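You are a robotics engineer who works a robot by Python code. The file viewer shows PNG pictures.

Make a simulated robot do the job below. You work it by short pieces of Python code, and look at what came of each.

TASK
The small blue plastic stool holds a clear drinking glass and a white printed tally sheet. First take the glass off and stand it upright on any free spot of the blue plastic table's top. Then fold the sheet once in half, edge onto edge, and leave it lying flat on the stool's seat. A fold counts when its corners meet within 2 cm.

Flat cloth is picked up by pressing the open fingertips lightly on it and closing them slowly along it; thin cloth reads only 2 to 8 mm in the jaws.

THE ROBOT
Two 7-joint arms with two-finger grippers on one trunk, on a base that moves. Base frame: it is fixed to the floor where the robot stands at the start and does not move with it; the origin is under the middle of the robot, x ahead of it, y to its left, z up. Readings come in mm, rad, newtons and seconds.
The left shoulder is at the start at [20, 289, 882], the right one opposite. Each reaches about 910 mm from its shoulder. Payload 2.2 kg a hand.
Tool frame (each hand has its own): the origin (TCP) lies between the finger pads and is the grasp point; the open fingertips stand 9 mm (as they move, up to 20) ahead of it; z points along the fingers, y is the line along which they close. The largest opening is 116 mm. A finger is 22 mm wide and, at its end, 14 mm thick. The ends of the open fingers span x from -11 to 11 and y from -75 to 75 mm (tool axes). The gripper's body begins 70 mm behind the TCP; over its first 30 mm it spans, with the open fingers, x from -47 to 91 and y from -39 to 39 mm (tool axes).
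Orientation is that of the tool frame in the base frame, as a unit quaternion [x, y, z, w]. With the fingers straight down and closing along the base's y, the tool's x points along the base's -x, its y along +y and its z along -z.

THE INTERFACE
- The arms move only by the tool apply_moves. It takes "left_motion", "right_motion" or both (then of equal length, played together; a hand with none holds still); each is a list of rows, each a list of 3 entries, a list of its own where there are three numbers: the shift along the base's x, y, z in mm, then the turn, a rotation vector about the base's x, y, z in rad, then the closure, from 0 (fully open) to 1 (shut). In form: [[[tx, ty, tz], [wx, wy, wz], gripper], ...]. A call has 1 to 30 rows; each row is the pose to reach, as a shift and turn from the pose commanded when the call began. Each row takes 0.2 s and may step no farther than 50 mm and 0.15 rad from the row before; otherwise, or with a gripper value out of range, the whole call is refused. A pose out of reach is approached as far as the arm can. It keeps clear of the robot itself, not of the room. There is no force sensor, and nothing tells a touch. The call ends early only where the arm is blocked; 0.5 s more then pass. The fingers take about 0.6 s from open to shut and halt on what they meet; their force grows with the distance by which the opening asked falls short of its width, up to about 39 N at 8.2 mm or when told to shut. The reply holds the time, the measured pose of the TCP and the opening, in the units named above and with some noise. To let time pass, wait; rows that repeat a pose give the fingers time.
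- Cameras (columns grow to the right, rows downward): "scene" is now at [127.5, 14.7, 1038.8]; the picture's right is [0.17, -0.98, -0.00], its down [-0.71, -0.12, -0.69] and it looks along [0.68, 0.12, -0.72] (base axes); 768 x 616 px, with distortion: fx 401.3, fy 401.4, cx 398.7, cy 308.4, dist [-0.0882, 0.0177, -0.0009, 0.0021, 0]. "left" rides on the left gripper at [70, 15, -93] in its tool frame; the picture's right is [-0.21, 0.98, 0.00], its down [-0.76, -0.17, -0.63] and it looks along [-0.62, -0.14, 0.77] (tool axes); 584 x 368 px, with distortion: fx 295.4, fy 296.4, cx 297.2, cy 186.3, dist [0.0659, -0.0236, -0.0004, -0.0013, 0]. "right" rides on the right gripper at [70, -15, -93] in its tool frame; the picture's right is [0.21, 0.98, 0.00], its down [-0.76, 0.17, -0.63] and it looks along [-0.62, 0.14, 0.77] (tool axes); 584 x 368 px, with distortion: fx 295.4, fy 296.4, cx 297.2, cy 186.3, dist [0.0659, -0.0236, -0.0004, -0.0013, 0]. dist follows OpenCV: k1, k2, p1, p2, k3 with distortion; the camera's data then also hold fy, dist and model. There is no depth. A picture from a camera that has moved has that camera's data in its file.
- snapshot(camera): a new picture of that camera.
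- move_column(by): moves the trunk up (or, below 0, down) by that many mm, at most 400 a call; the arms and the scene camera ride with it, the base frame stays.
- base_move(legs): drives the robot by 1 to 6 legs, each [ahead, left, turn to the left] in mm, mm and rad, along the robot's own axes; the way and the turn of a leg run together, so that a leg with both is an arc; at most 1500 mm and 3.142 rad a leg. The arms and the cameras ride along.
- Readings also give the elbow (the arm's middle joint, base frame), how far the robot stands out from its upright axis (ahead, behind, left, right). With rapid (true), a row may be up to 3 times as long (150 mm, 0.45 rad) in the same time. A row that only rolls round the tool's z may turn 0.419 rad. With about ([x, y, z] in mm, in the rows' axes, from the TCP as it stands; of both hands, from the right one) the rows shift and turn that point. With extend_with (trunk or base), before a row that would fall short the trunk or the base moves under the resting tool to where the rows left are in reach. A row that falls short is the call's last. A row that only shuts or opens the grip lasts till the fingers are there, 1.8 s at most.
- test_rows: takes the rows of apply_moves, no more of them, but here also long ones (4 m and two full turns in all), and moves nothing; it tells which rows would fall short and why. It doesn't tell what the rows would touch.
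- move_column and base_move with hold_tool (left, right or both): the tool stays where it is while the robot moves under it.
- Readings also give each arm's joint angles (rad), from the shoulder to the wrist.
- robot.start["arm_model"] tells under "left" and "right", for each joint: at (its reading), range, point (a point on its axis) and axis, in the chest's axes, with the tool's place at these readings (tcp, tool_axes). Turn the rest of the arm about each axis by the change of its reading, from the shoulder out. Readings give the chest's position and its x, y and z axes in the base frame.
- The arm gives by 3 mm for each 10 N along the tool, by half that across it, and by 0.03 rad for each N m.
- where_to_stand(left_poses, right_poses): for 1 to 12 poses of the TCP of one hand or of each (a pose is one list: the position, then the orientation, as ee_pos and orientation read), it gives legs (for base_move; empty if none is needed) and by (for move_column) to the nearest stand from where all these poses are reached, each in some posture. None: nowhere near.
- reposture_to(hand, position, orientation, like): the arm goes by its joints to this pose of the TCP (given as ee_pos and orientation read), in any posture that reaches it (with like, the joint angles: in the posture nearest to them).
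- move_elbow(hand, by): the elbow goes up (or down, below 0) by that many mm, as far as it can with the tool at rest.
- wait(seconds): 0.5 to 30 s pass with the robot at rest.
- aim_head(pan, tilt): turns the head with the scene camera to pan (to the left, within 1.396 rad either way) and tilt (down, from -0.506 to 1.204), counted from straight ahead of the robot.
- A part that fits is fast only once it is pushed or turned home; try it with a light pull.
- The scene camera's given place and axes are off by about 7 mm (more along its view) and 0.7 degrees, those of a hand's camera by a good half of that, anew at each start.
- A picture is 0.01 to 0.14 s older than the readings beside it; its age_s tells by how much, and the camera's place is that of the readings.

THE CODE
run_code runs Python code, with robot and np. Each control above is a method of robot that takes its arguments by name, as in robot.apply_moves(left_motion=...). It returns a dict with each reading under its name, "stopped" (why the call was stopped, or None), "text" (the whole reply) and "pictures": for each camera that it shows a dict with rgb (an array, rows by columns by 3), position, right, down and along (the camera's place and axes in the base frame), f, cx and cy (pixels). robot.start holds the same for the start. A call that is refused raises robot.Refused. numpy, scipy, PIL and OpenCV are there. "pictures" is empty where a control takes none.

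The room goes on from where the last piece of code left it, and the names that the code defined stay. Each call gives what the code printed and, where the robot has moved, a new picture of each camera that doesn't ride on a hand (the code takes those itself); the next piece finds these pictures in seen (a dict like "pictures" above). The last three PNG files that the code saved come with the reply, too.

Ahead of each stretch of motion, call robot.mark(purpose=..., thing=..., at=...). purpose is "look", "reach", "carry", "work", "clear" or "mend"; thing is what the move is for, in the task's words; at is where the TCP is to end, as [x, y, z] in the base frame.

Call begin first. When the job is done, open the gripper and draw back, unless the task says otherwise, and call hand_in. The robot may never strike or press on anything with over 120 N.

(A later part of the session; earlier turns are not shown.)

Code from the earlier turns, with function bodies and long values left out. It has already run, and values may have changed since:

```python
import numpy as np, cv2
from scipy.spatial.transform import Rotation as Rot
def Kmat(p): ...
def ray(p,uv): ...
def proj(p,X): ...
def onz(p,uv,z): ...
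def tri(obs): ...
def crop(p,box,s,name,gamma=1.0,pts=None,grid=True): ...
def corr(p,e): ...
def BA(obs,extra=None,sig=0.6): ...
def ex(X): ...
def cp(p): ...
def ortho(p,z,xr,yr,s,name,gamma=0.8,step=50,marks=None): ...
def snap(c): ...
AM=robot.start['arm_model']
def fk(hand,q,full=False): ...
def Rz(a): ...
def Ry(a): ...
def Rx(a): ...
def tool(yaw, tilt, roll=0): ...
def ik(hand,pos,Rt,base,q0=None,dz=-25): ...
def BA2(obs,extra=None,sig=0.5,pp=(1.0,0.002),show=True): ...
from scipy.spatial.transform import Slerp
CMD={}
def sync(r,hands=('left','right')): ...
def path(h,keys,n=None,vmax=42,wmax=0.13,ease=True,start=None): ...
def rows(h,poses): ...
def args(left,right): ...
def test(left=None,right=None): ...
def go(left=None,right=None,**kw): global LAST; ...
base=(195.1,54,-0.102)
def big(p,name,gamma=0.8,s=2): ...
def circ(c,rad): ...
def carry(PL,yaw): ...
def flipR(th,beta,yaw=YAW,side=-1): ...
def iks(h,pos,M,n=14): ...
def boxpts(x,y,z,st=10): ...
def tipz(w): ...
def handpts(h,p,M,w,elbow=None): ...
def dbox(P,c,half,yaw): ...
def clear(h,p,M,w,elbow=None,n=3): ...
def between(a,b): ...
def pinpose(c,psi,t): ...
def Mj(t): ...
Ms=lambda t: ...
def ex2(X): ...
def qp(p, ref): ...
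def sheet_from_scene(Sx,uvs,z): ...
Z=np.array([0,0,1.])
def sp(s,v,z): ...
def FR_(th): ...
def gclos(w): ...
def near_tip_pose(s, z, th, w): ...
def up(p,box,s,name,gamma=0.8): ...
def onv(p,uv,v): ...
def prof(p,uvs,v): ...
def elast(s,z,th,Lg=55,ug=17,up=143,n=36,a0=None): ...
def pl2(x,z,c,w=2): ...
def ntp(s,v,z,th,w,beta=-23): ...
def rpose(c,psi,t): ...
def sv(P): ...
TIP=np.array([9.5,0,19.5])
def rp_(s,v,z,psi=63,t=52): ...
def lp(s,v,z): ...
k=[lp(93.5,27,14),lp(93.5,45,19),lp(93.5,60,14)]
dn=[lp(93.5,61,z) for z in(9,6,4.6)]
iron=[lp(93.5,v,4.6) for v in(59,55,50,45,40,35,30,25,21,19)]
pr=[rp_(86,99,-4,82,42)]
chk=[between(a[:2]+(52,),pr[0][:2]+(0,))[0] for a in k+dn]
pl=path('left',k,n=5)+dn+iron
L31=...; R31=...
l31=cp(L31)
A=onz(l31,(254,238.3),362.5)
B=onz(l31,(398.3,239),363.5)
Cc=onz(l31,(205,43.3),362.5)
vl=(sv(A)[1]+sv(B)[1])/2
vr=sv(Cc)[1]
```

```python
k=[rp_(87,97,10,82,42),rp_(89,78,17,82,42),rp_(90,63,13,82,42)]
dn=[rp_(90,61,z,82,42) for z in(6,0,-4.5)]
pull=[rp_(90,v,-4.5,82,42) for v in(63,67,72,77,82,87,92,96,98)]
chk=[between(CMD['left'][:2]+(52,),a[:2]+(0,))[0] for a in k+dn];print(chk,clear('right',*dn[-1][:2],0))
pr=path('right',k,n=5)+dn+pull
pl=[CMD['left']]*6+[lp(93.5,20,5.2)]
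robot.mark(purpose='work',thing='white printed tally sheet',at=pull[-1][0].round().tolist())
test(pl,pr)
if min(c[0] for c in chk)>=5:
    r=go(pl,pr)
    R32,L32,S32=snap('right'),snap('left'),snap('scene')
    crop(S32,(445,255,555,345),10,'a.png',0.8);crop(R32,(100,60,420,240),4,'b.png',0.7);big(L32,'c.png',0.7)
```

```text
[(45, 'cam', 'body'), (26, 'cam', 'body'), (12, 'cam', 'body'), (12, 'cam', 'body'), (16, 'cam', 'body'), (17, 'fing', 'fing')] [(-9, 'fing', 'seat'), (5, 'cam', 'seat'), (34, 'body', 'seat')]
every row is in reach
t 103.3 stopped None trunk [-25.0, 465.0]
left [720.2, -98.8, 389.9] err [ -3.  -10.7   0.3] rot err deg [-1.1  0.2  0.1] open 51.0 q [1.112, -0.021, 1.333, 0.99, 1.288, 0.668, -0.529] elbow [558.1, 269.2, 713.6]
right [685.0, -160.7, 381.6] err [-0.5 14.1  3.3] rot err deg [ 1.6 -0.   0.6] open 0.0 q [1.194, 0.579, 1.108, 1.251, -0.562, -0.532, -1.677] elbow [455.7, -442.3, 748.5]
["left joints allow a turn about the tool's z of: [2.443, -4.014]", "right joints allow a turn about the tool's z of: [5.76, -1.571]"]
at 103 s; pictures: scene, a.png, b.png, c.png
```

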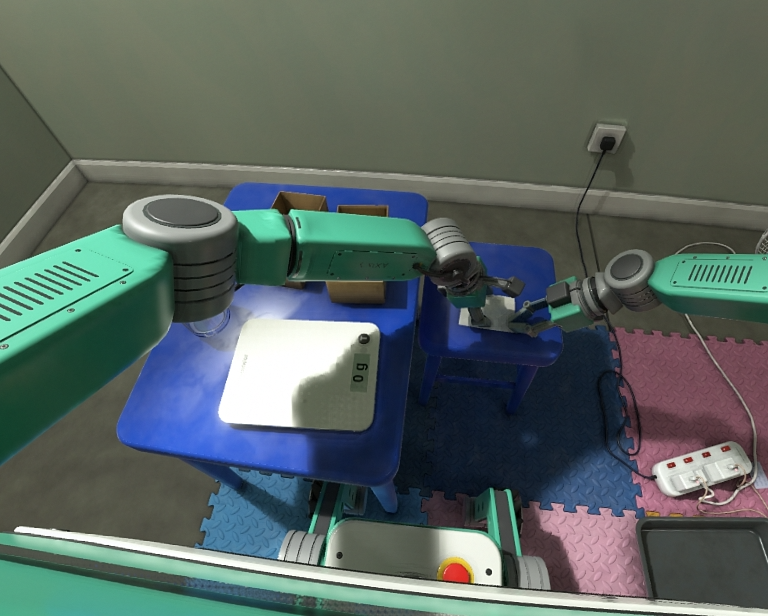

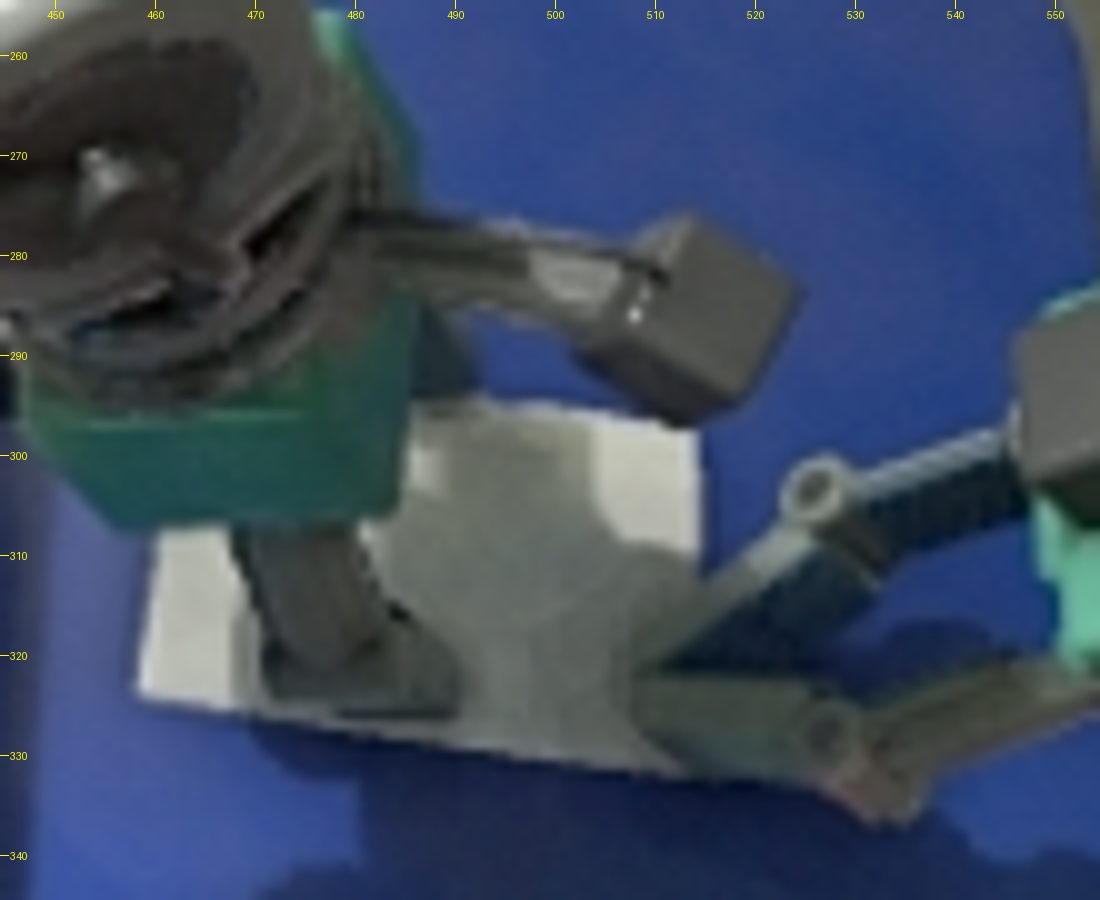

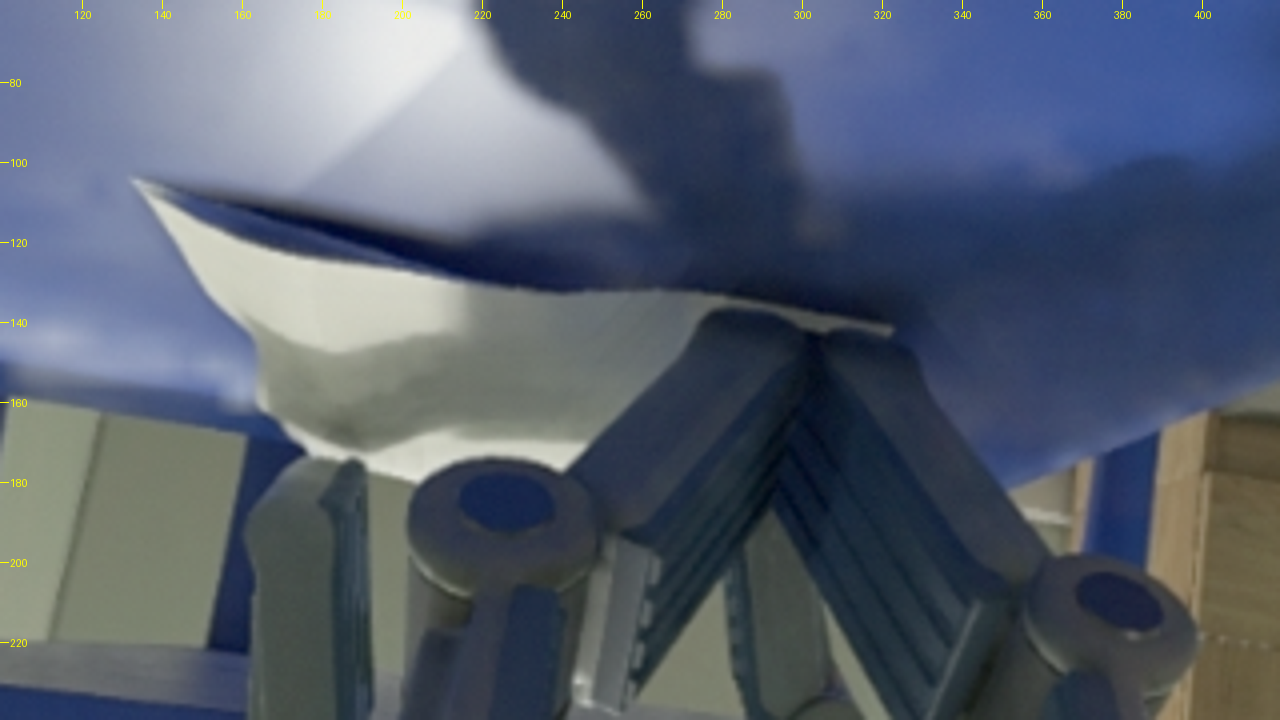

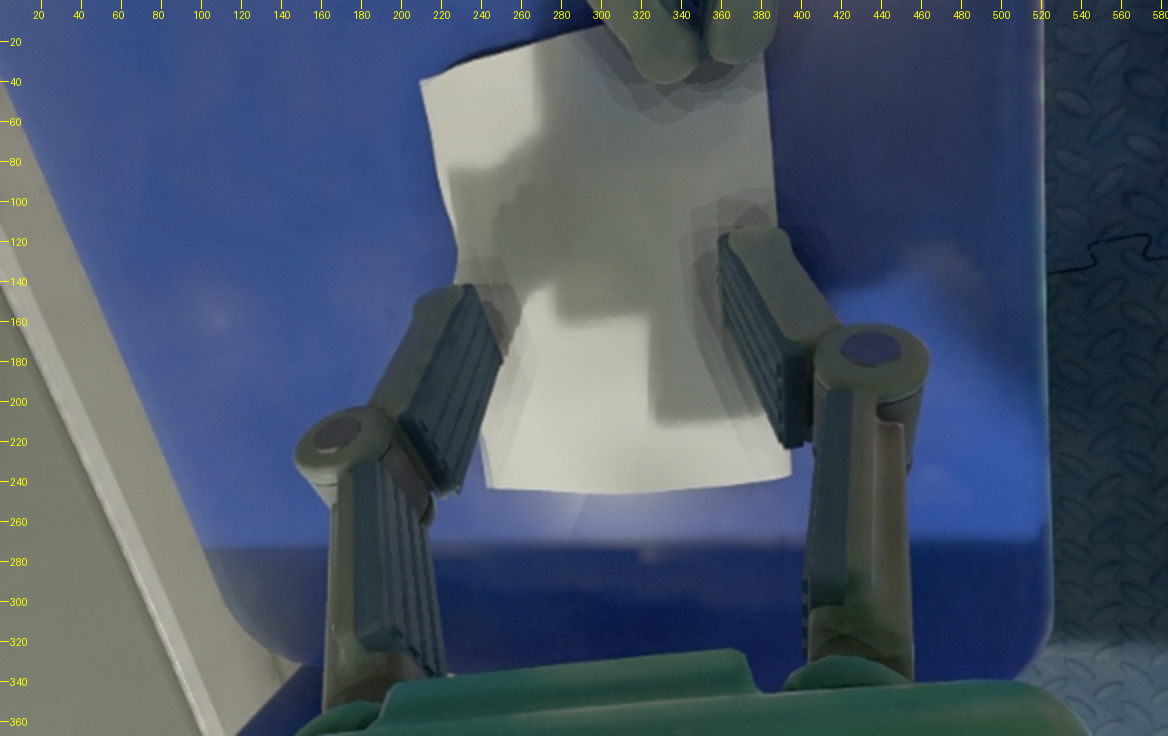

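```python
robot.mark(purpose='mend',thing='white printed tally sheet',at=rp_(104,150,30,82,44)[0].round().tolist())
pl=[lp(93,25,5.2),lp(92.5,30,5.2)]
pr=[rp_(90,92,-4,82,42),rp_(90.5,85,-2,82,42),rp_(90.5,84,3,82,42),rp_(91,88,12,82,42),rp_(94,105,22,82,43),rp_(99,130,28,82,44),rp_(104,150,30,82,44)]
r=go(pl,pr)
R33,L33,S33=snap('right'),snap('left'),snap('scene')
crop(S33,(445,255,555,345),10,'a.png',0.8);crop(R33,(180,60,400,180),5,'b.png',0.7);big(L33,'c.png',0.7)
```

```text
t 105.1 stopped None trunk [-25.0, 465.0]
left [720.9, -99.2, 389.2] err [ 0.1 -1.3 -0.4] rot err deg [ 0.4  0.1 -0.3] open 51.4 q [1.117, -0.04, 1.328, 0.963, 1.299, 0.691, -0.548] elbow [556.7, 259.9, 714.7]
right [692.5, -227.0, 411.7] err [ 0.6  2.  -0.9] rot err deg [-0.1 -0.   0.1] open 0.0 q [1.237, 0.7, 1.126, 1.26, -0.536, -0.641, -1.742] elbow [437.2, -476.3, 772.6]
["left joints allow a turn about the tool's z of: [2.443, -4.014]", "right joints allow a turn about the tool's z of: [5.76, -1.571]"]
at 105 s; pictures: scene, a.png, b.png, c.png
```

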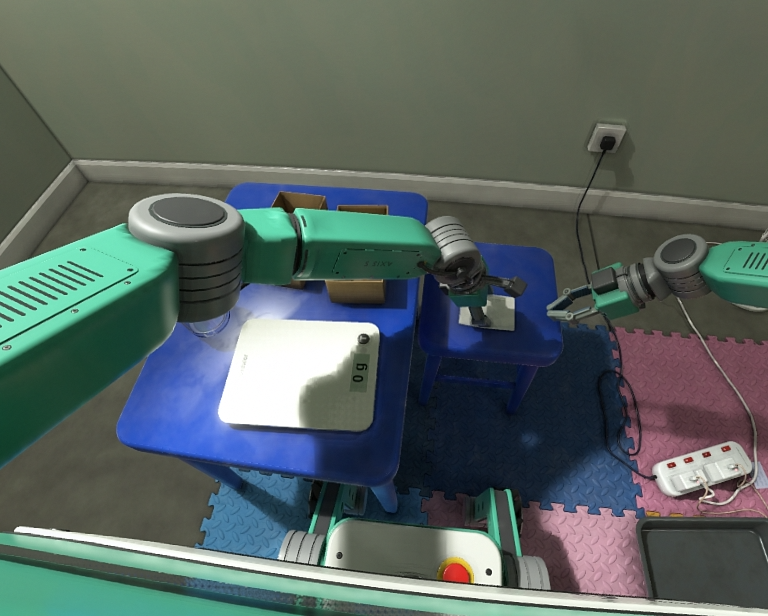

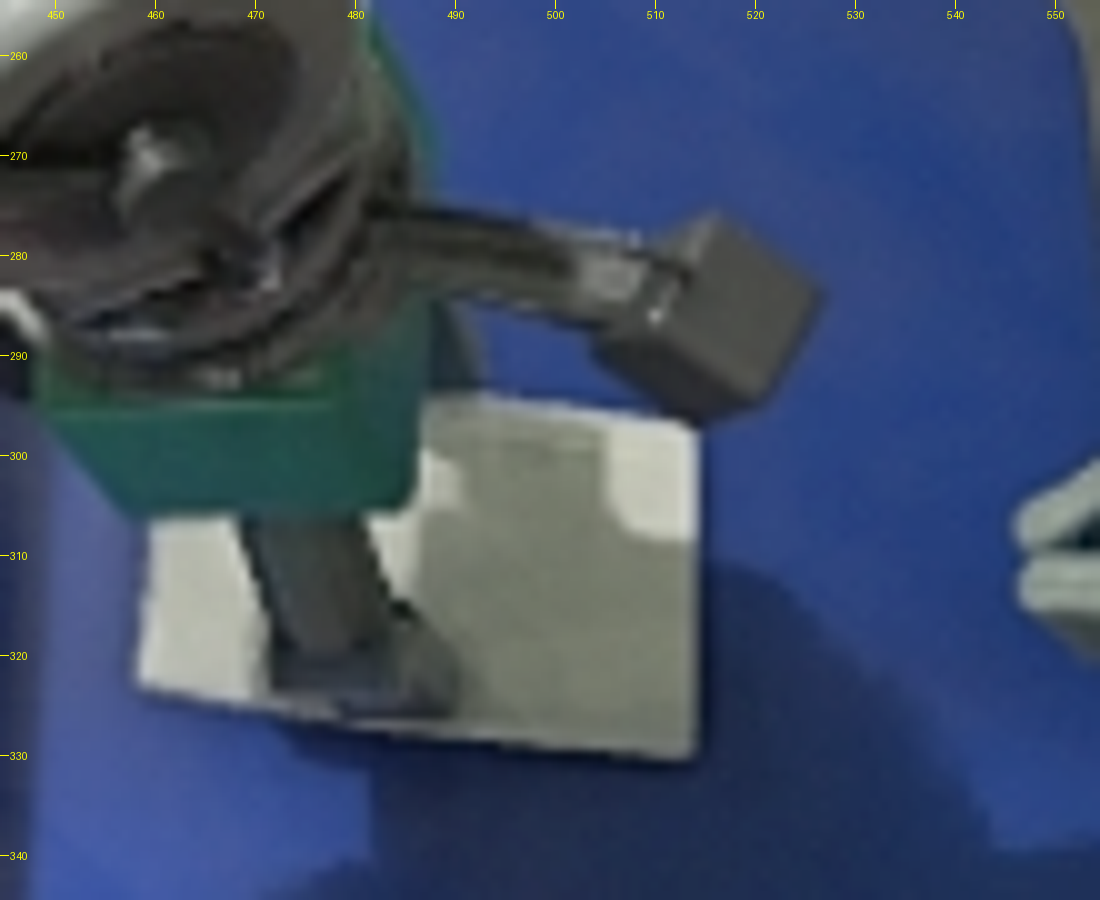

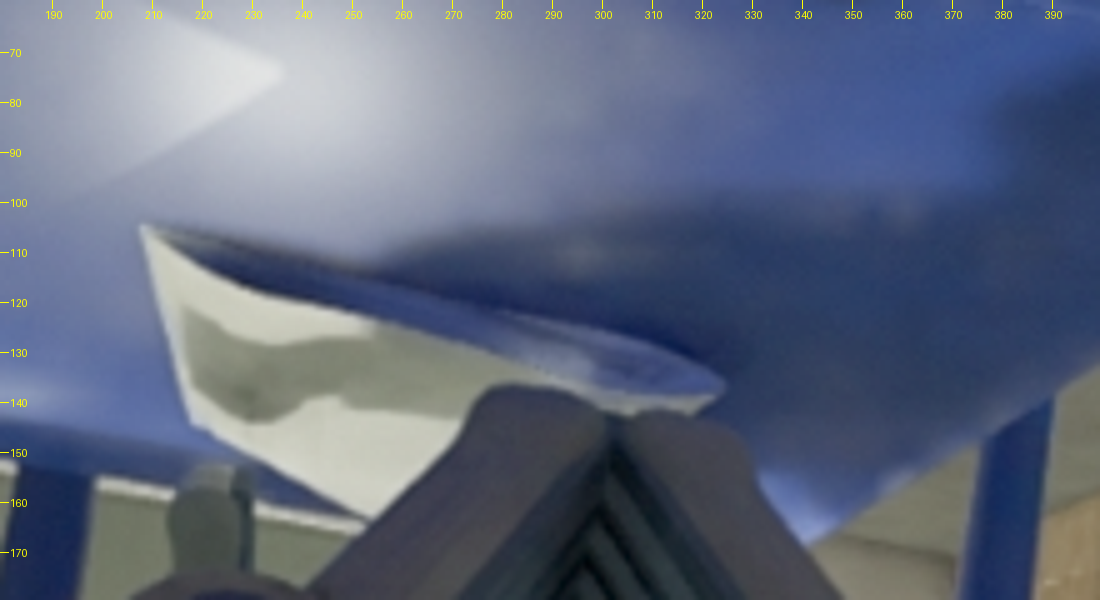

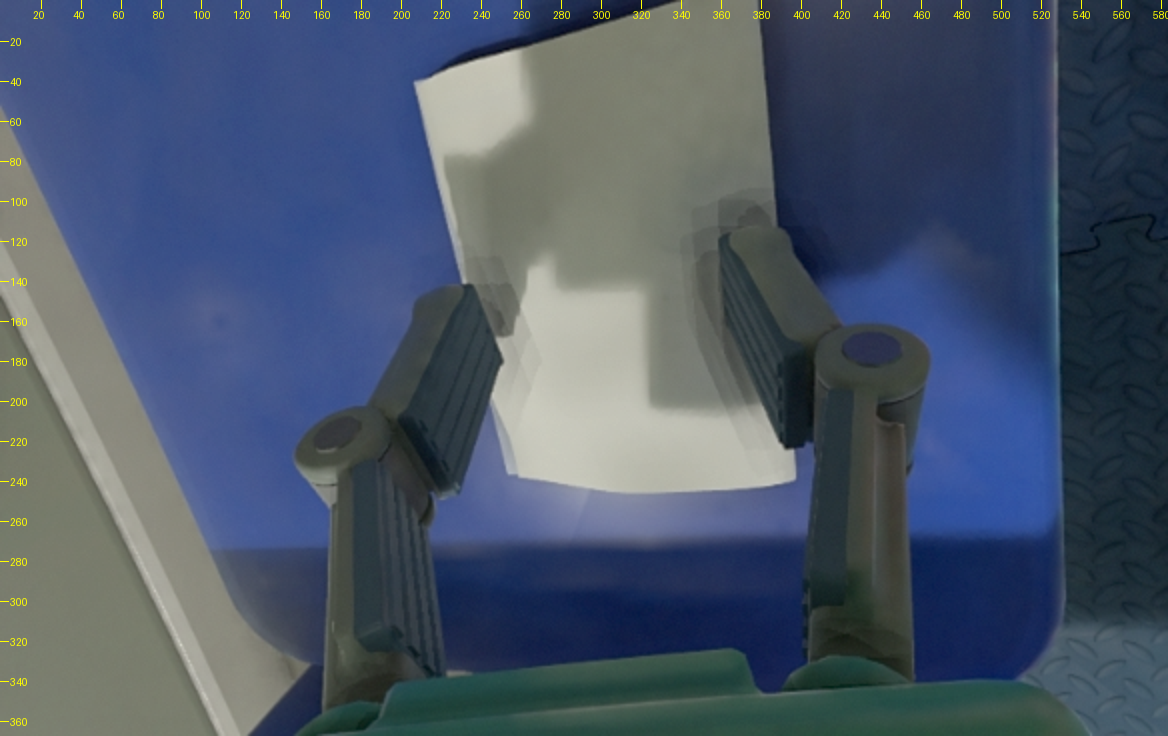

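```python
l33=cp(L33)
A=onz(l33,(252.5,236.5),362.5);print('far-left',sv(A),'far-right',sv(onz(l33,(206,40),362.5)),'crease left',sv(onz(l33,(397,239),367)))
k=[ntp(92.5,30,13,77,52,-23),ntp(92.5,13,22,77,52,-13),ntp(92.5,-4,19,77,52,-3)]
end=ntp(92.5,-5,0.5,77,52,-3)
q=np.array(r['left_joint angles'])
cl=[]
for p,M,gg in k+[end]:
    q,e,el=ik('left',p,M,base,q);c=[x for x in clear('left',p,M,52,el,5) if x[2]!='seat'];cl.append(c[0][0]);print(round(e,1),c[:2])
pl=path('left',k,n=6);test(pl+[end])
robot.mark(purpose='work',thing='white printed tally sheet',at=end[0].round().tolist())
if min(cl)>=10:
    r=go(pl)
    R34,L34,S34=snap('right'),snap('left'),snap('scene')
    crop(S34,(435,255,545,345),10,'a.png',0.8);crop(R34,(180,60,400,180),5,'b.png',0.7);big(L34,'c.png',0.7)
```

```text
far-left [161.  -15.3   0.5] far-right [157.3  88.5   0.5] crease left [ 81.4 -17.6   5. ]
0.0 [(23, 'body', 'table'), (43, 'wrist', 'table')]
0.0 [(31, 'body', 'table'), (64, 'wrist', 'table')]
0.0 [(31, 'body', 'table'), (67, 'fing', 'table')]
0.0 [(28, 'body', 'table'), (58, 'wrist', 'table')]
every row is in reach
t 106.8 stopped None trunk [-25.0, 465.0]
left [724.9, -70.7, 404.0] err [ 0.5 -0.3 -0.8] rot err deg [ 0.3  0.3 -0.2] open 51.4 q [1.218, -0.136, 1.21, 0.951, 1.229, 0.99, -0.332] elbow [562.9, 225.9, 750.9]
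right [692.4, -226.6, 411.3] err [ 0.5  2.4 -1.3] rot err deg [-0.  -0.1 -0.1] open 0.0 q [1.239, 0.698, 1.124, 1.262, -0.536, -0.639, -1.738] elbow [434.3, -474.5, 773.9]
["left joints allow a turn about the tool's z of: [2.618, -3.491]"]
at 107 s; pictures: scene, a.png, b.png, c.png
```

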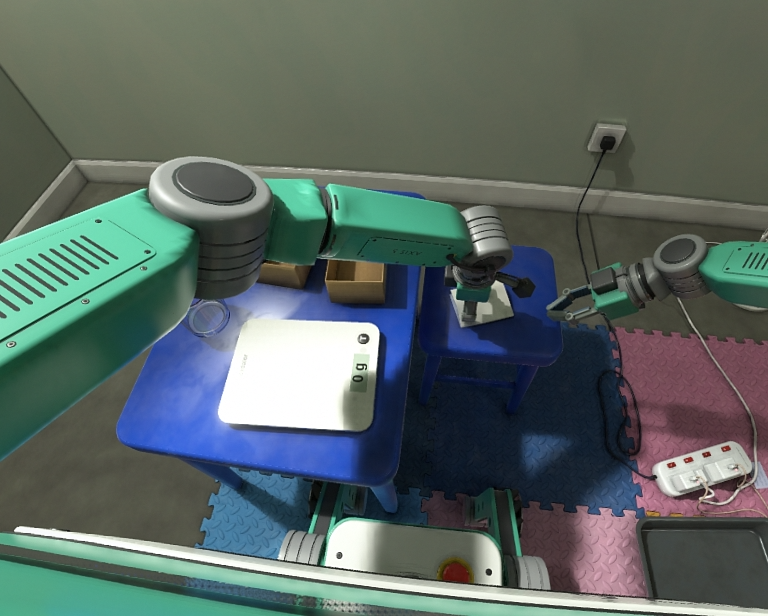

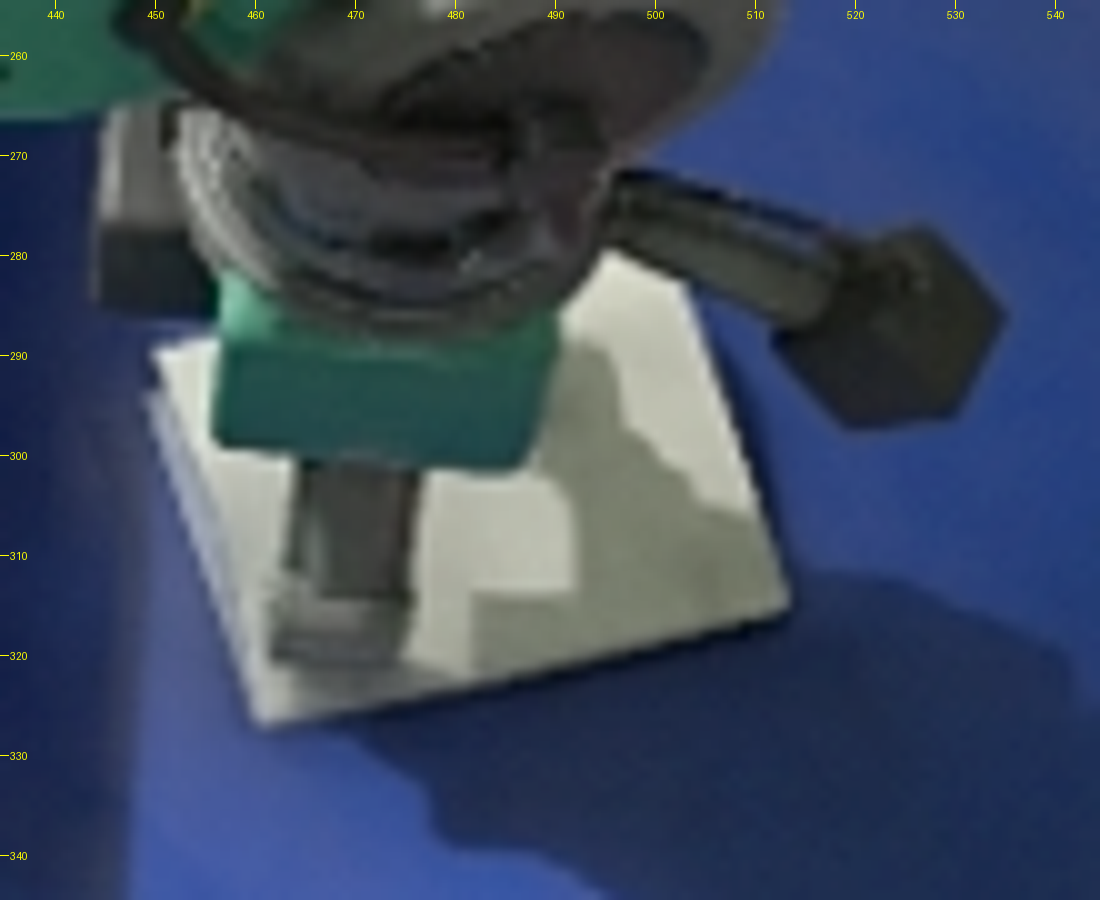

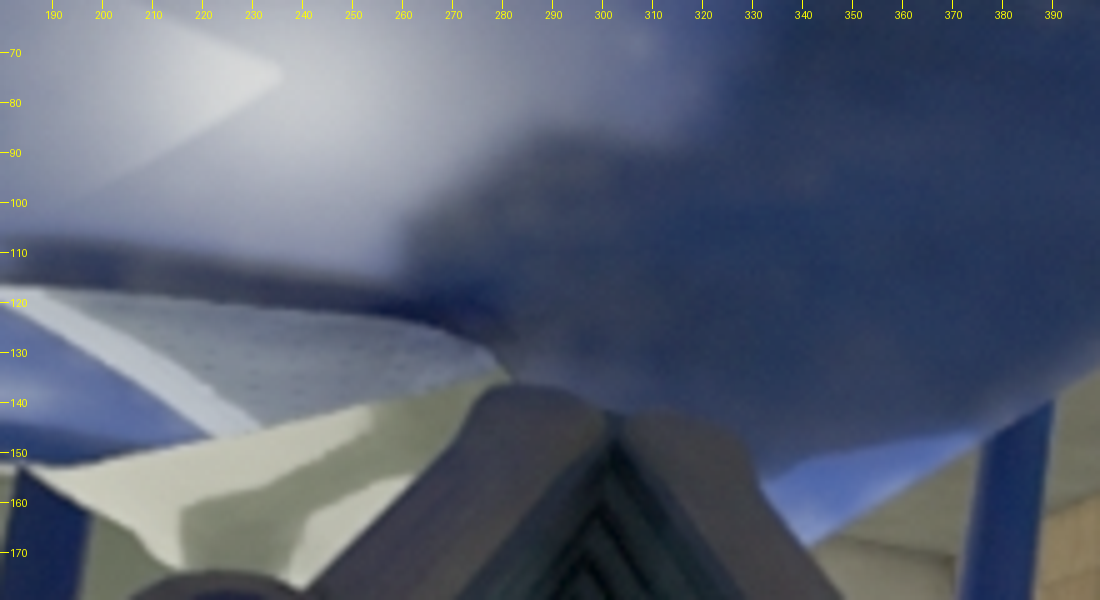

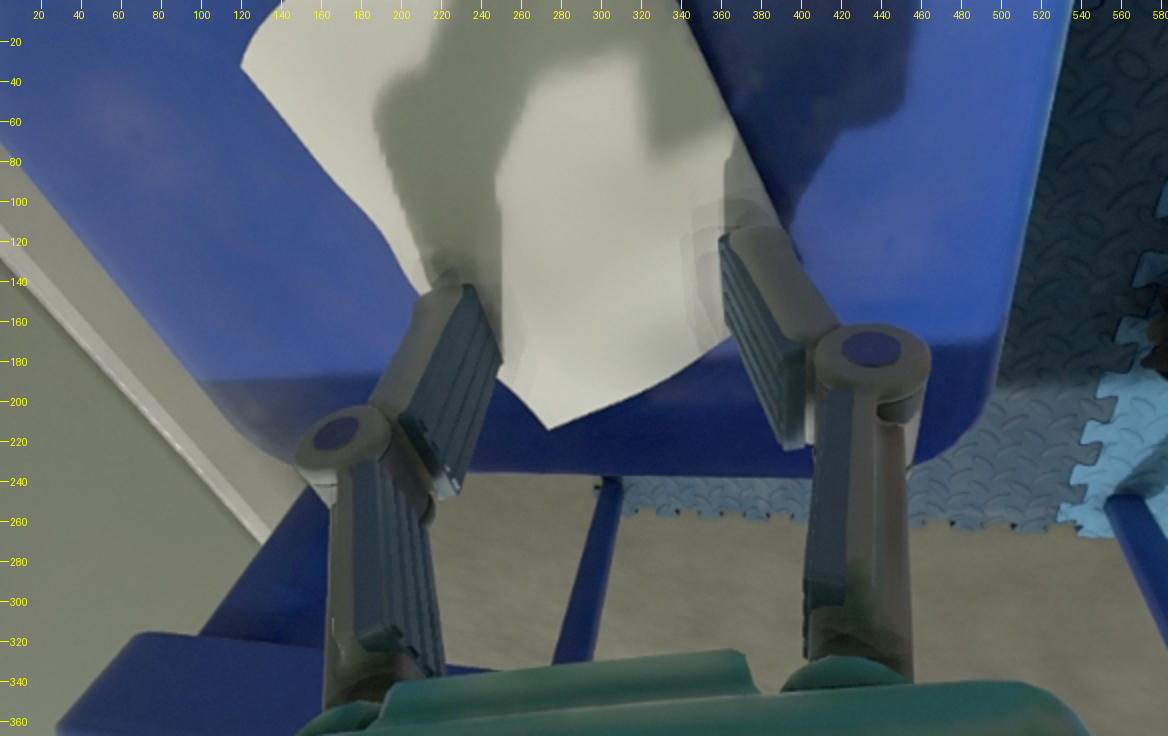

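```python
S35=snap('scene');L35=snap('left');R35=snap('right')
crop(S35,(400,230,600,400),5,'s35.png',1.0)
big(L35,'l35.png',1.0); big(R35,'r35.png',1.0)
import inspect
print(CMD)
```

```text
{'left': (array([724.4, -70.4, 404.8]), array([[-0.2, -1. ,  0.2],
       [-1. ,  0.1, -0.1],
       [ 0.1, -0.2, -1. ]]), 0.543859649122807), 'right': (array([ 691.9, -229. ,  412.6]), array([[-0.1, -1. ,  0.1],
       [-0.7,  0.1,  0.7],
       [-0.7,  0. , -0.7]]), 1.0)}
at 107 s; pictures: s35.png, l35.png, r35.png
```

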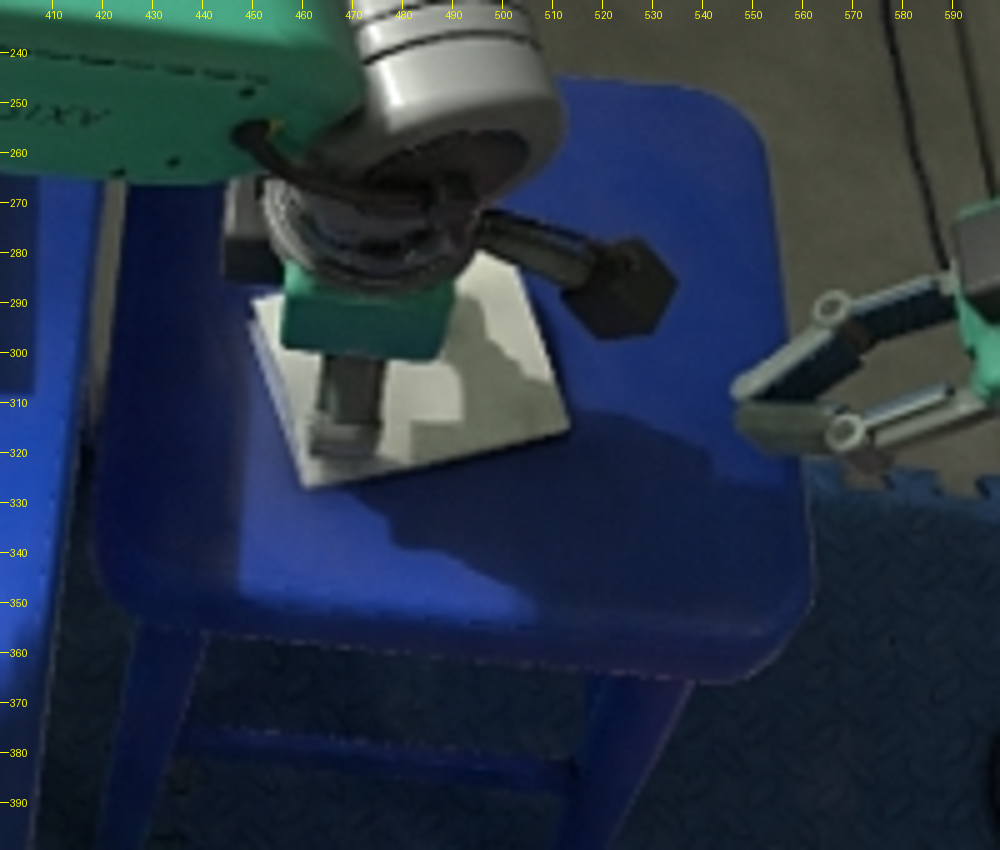

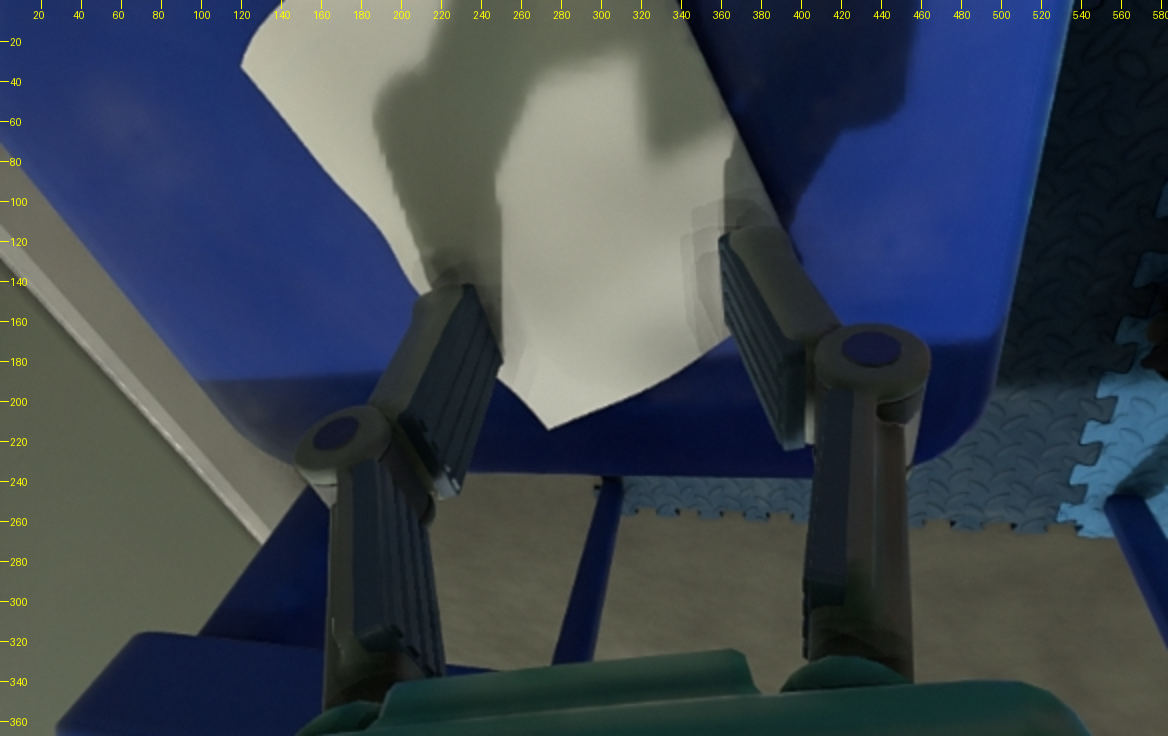

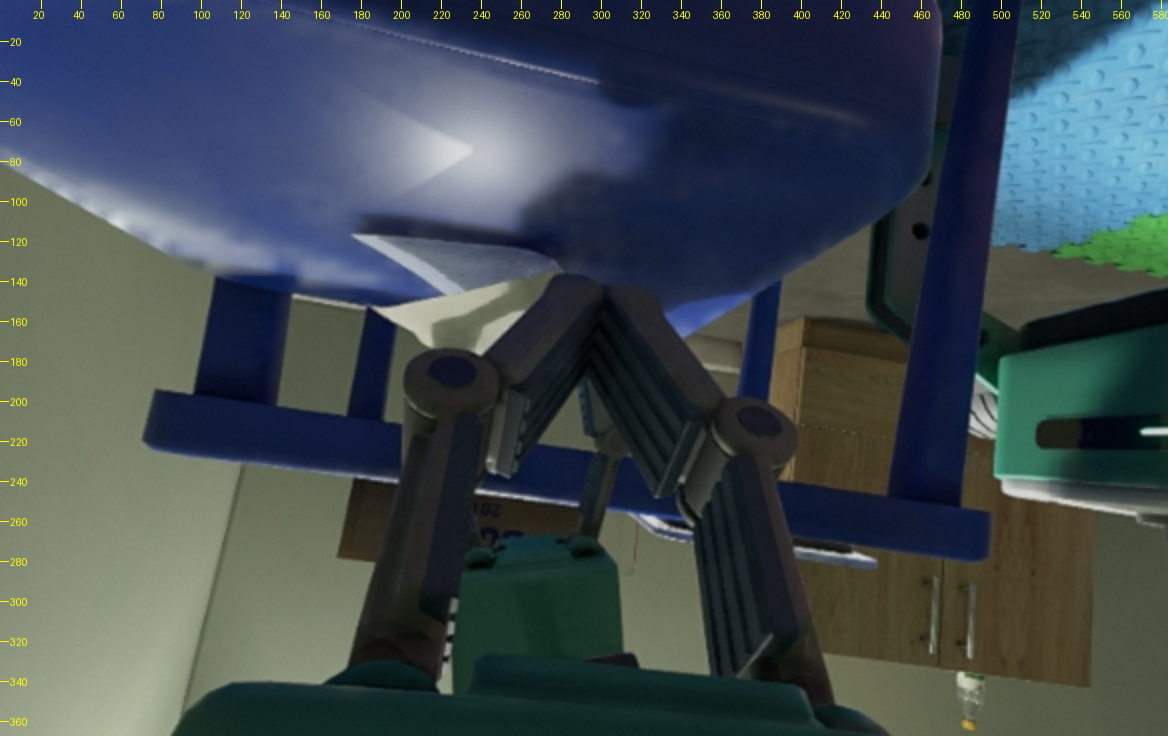

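```python
crop(R35,(150,85,330,200),6,'r35c.png',0.8)
crop(S35,(435,265,535,340),10,'s35c.png',0.9)
np.set_printoptions(precision=1,suppress=True)
print('top right',tri([(cp(L35),(120,33)),(cp(R35),(183,153)),(cp(S35),(503,283))]))
print('top left',tri([(cp(L35),(273,214)),(cp(S35),(449.5,289.5))]))
for uv in [(460,327),(513.5,315.5),(449,294)]:
    print(uv,onz(cp(S35),uv,363),onz(cp(S35),uv,366))
print(onz(cp(R35),(175,117),363),onz(cp(R35),(175,117),368),onz(cp(R35),(175,117),372))
for uv in [(342,10),(392,115),(400,131)]:
    print(uv,onz(cp(L35),uv,363),onz(cp(L35),uv,366))
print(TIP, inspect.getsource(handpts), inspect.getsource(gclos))
```

```text
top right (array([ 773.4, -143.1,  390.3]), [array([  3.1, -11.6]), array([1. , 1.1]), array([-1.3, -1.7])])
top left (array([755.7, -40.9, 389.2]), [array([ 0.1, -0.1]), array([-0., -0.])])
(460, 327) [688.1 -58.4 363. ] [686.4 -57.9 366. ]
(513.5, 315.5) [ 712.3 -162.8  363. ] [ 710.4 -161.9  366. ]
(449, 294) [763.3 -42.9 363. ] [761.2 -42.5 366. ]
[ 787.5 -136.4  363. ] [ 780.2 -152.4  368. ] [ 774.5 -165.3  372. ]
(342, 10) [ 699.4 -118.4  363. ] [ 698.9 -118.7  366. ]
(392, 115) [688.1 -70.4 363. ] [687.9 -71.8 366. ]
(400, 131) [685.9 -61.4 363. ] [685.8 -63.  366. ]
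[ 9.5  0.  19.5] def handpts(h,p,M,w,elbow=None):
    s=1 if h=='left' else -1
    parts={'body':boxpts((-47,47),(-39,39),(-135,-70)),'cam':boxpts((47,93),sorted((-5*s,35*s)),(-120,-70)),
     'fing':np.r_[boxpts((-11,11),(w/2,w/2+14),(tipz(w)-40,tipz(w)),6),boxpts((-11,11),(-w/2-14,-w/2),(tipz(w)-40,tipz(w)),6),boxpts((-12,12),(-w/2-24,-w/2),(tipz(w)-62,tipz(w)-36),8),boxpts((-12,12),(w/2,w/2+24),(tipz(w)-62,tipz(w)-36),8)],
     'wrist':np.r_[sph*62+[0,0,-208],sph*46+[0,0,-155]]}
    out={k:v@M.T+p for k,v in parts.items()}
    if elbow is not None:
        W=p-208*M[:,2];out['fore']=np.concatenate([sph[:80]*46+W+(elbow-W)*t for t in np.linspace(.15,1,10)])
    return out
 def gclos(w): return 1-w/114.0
at 107 s; pictures: r35c.png, s35c.png
```

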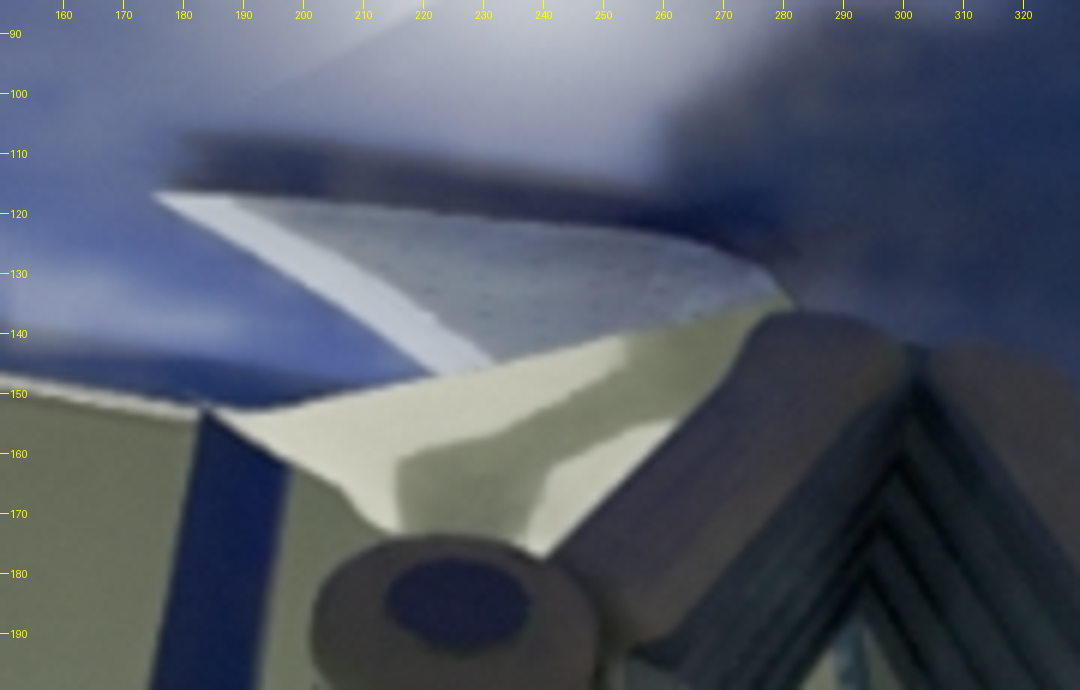

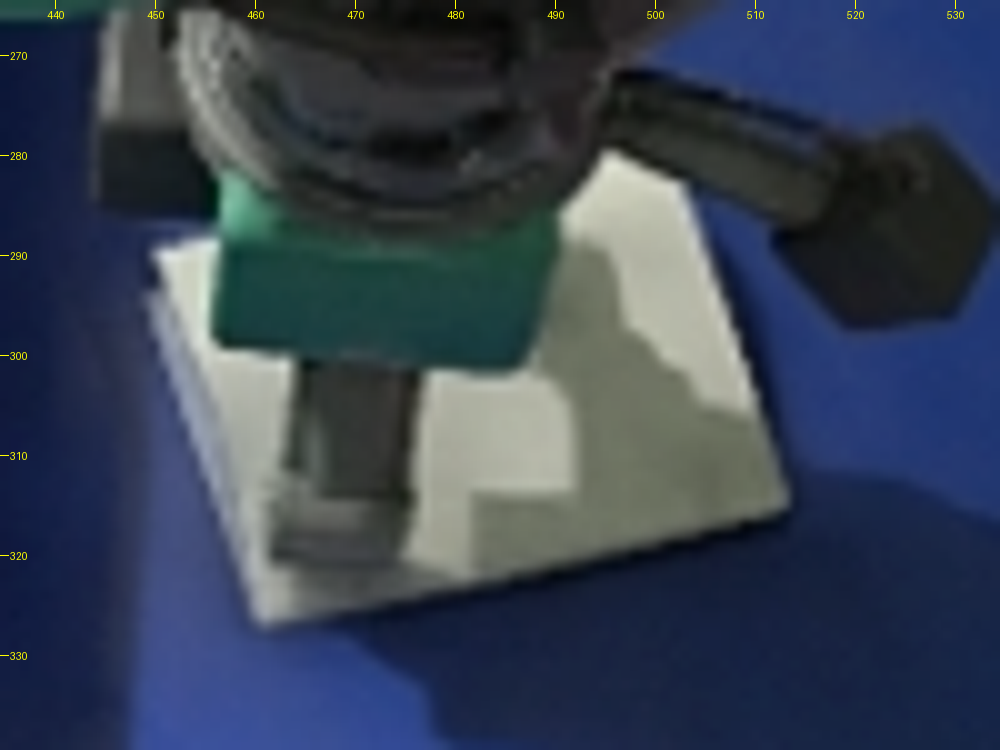

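```python
print([ (w,round(tipz(w),1)) for w in range(0,117,12)])
print(LAST['text'])
A=np.array([686.5,-58,362.]);B=np.array([710.5,-162,362.])
def setframe(A,B):
    global CY,CU,CV,CM
    d=(A-B);d[2]=0;CV=d/np.linalg.norm(d);CU=np.array([CV[1],-CV[0],0]);CY=np.degrees(np.arctan2(CU[1],CU[0]));CM=(A+B)/2;CM[2]=362
    print('yaw',CY,'mid',CM,'len',np.linalg.norm(d))
setframe(A,B)
def vp(s,t,z,w):  # upright hand, fingertips' ends z above the seat, s beyond the crease, t to the left of its middle
    return (CM+s*CU+t*CV+Z*(z+tipz(w)),tool(CY,0,0),gclos(w) if w>0 else 1.)
p0,M0,g0=CMD['left']
tgt=vp(7,0,45,0)
k1=(p0+Z*38,M0,g0)
k2=((p0+tgt[0])/2*[1,1,0]+Z*(p0[2]+48),Slerp([0,1],Rot.from_matrix([M0,tgt[1]]))(0.5).as_matrix(),0.8)
PL=path('left',[k1,k2,tgt])
pr,Mr,gr=CMD['right']
PR=path('right',[(pr+np.array([4,-12,6]),Mr,0.)],n=len(PL))
print(len(PL),len(PR));test(PL,PR)
for a,b in zip(PL,PR): print(a[0],round(a[2],2),clear('left',a[0],a[1],114*(1-a[2]),None,2),between((a[0],a[1],114*(1-a[2])),(b[0],b[1],114*(1-b[2])))[:1])
e=vp(7,0,-4,84);print(between((e[0],e[1],84),(PR[-1][0],PR[-1][1],114)),clear('right',PR[-1][0],PR[-1][1],114))
```

```text
[(0, 20.0), (12, 20.0), (24, 19.8), (36, 19.4), (48, 18.8), (60, 17.8), (72, 16.6), (84, 15.0), (96, 13.0), (108, 10.6)]
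time: 106.8
left_ee_pos: [724.9, -70.7, 404.0]
left_orientation: [-0.647, 0.754, -0.099, 0.054]
left_opening: 51.4
left_joint angles: [1.218, -0.136, 1.21, 0.951, 1.229, 0.99, -0.332]
left_elbow: [562.9, 225.9, 750.9]
right_ee_pos: [692.4, -226.6, 411.3]
right_orientation: [-0.608, 0.7, 0.245, 0.283]
right_opening: 0.0
right_joint angles: [1.239, 0.698, 1.124, 1.262, -0.536, -0.639, -1.738]
right_elbow: [434.3, -474.5, 773.9]
left joints allow a turn about the tool's z of: [2.618, -3.491]
trunk travel left (down, up): [-25.0, 465.0]
robot x, y, heading: [195.9, 52.5, -0.097]
stands out: [585.0, 309.0, 351.0, 583.0]
chest position: [196.6, 50.6, 891.3]
chest axes: [[0.9948, -0.1018, -0.0047], [0.1018, 0.9948, 0.0026], [0.0045, -0.0031, 1.0]]
head pan, tilt: [0.099, 0.998]
yaw 12.994616791916505 mid [ 698.5 -110.   362. ] len 106.73331251301067
11 11
every row is in reach
[724.4 -70.4 437.5] 0.54 [(44, 'body', 'table'), (45, 'fing', 'seat')] [(88, 'cam', 'body')]
[724.2 -70.9 445.5] 0.58 [(49, 'body', 'table'), (54, 'fing', 'seat')] [(91, 'cam', 'body')]
[722.7 -73.7 448.9] 0.63 [(53, 'body', 'table'), (58, 'fing', 'seat')] [(91, 'cam', 'body')]
[720.2 -78.7 451.2] 0.68 [(58, 'body', 'table'), (62, 'fing', 'seat')] [(90, 'cam', 'body')]
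[717.3 -84.6 452.5] 0.74 [(63, 'body', 'table'), (64, 'fing', 'seat')] [(90, 'cam', 'body')]
[714.7 -89.8 452.8] 0.8 [(65, 'fing', 'seat'), (67, 'body', 'table')] [(93, 'cam', 'body')]
[712.4 -94.3 450.7] 0.85 [(64, 'fing', 'seat'), (70, 'body', 'table')] [(98, 'cam', 'body')]
[710.3 -98.5 445.9] 0.9 [(60, 'fing', 'seat'), (72, 'body', 'table')] [(100, 'body', 'body')]
[ 708.3 -102.4  439.6] 0.94 [(54, 'fing', 'seat'), (74, 'body', 'table')] [(97, 'body', 'body')]
[ 706.7 -105.8  432.9] 0.97 [(48, 'fing', 'seat'), (76, 'body', 'table')] [(95, 'body', 'body')]
[ 705.3 -108.4  427. ] 1.0 [(42, 'fing', 'seat'), (79, 'body', 'table')] [(94, 'body', 'body')]
[(69, 'fing', 'fing'), (71, 'body', 'fing'), (87, 'cam', 'fing')] [(39, 'fing', 'seat'), (101, 'body', 'seat'), (102, 'cam', 'seat')]
at 107 s; pictures: scene
```

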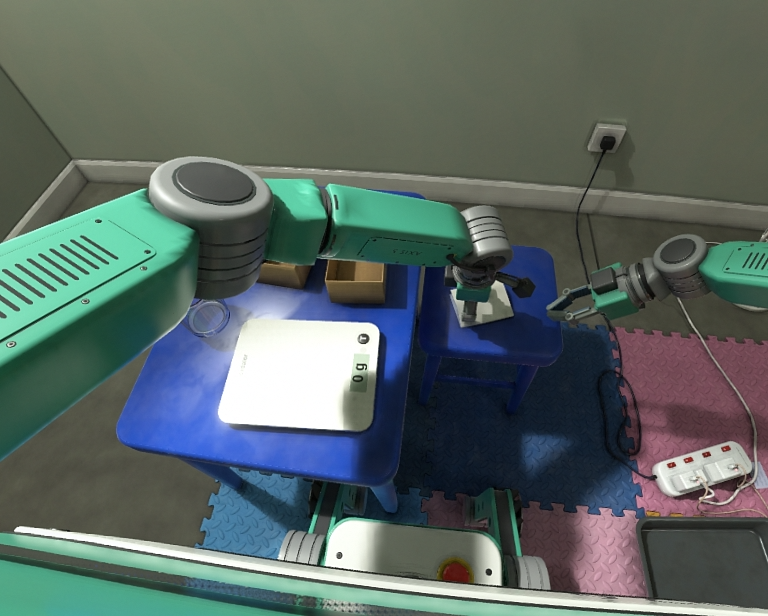

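```python
np.set_printoptions(precision=2,suppress=True)
q0=LAST['left_joint angles']
for z in (45,0,-6):
    e=vp(7,0,z,0);print(z,ik('left',e[0],e[1],base,q0,dz=0))
test(PL+[vp(7,0,10,0),vp(7,0,-6,0),vp(7,0,-6,40),vp(7,0,-6,84)])
print(AM['left']['range'])
qr=LAST['right_joint angles']
e=vp(7,0,0,0);print(ik('right',e[0],e[1],base,[1.2,0.5,1.1,1.2,-0.5,-0.6,0],dz=0))
print(ik('left',CMD['left'][0],CMD['left'][1],base,q0,dz=0))
```

```text
45 (array([ 1.19, -0.36,  1.34,  0.54,  1.46,  1.22, -1.85]), np.float64(0.008389322299458568), array([526.48, 152.1 , 753.09]))
0 (array([ 1.04, -0.38,  1.57,  0.44,  1.17,  1.19, -1.92]), np.float64(8.760064409039297), array([504.57, 147.19, 718.39]))
-6 (array([ 1.03, -0.38,  1.57,  0.44,  1.16,  1.18, -1.92]), np.float64(10.41008289350057), array([502.98, 147.35, 715.67]))
left hand would fall short: row 12, 13, 14, 15 (row 12: the arm would meet the robot's body; short by 35.0 mm and 0.0 rad; no clear posture reaches the last pose from here; it does with the base 100.0 mm ahead and 0.0 to the left; it does with the tool turned by [-0.506, -0.122, 0.0] rad about the base axes; with extend_with the robot looks for a place from which the rows are in reach)
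[[-1.15192, 2.96706], [-0.40143, 2.56563], [-2.56563, 2.56563], [0.03491, 2.51327], [-2.86234, 2.86234], [-2.00713, 2.00713], [-3.00197, 3.00197]]
(array([ 1.58, -0.07,  0.44,  1.2 , -0.9 , -0.58,  0.56]), np.float64(0.003379643890922008), array([ 546.73, -232.8 ,  860.32]))
(array([ 1.23, -0.13,  1.21,  0.96,  1.23,  1.  , -0.33]), np.float64(1.9323791582859578e-05), array([563.76, 228.21, 752.89]))
at 107 s; pictures: scene
```

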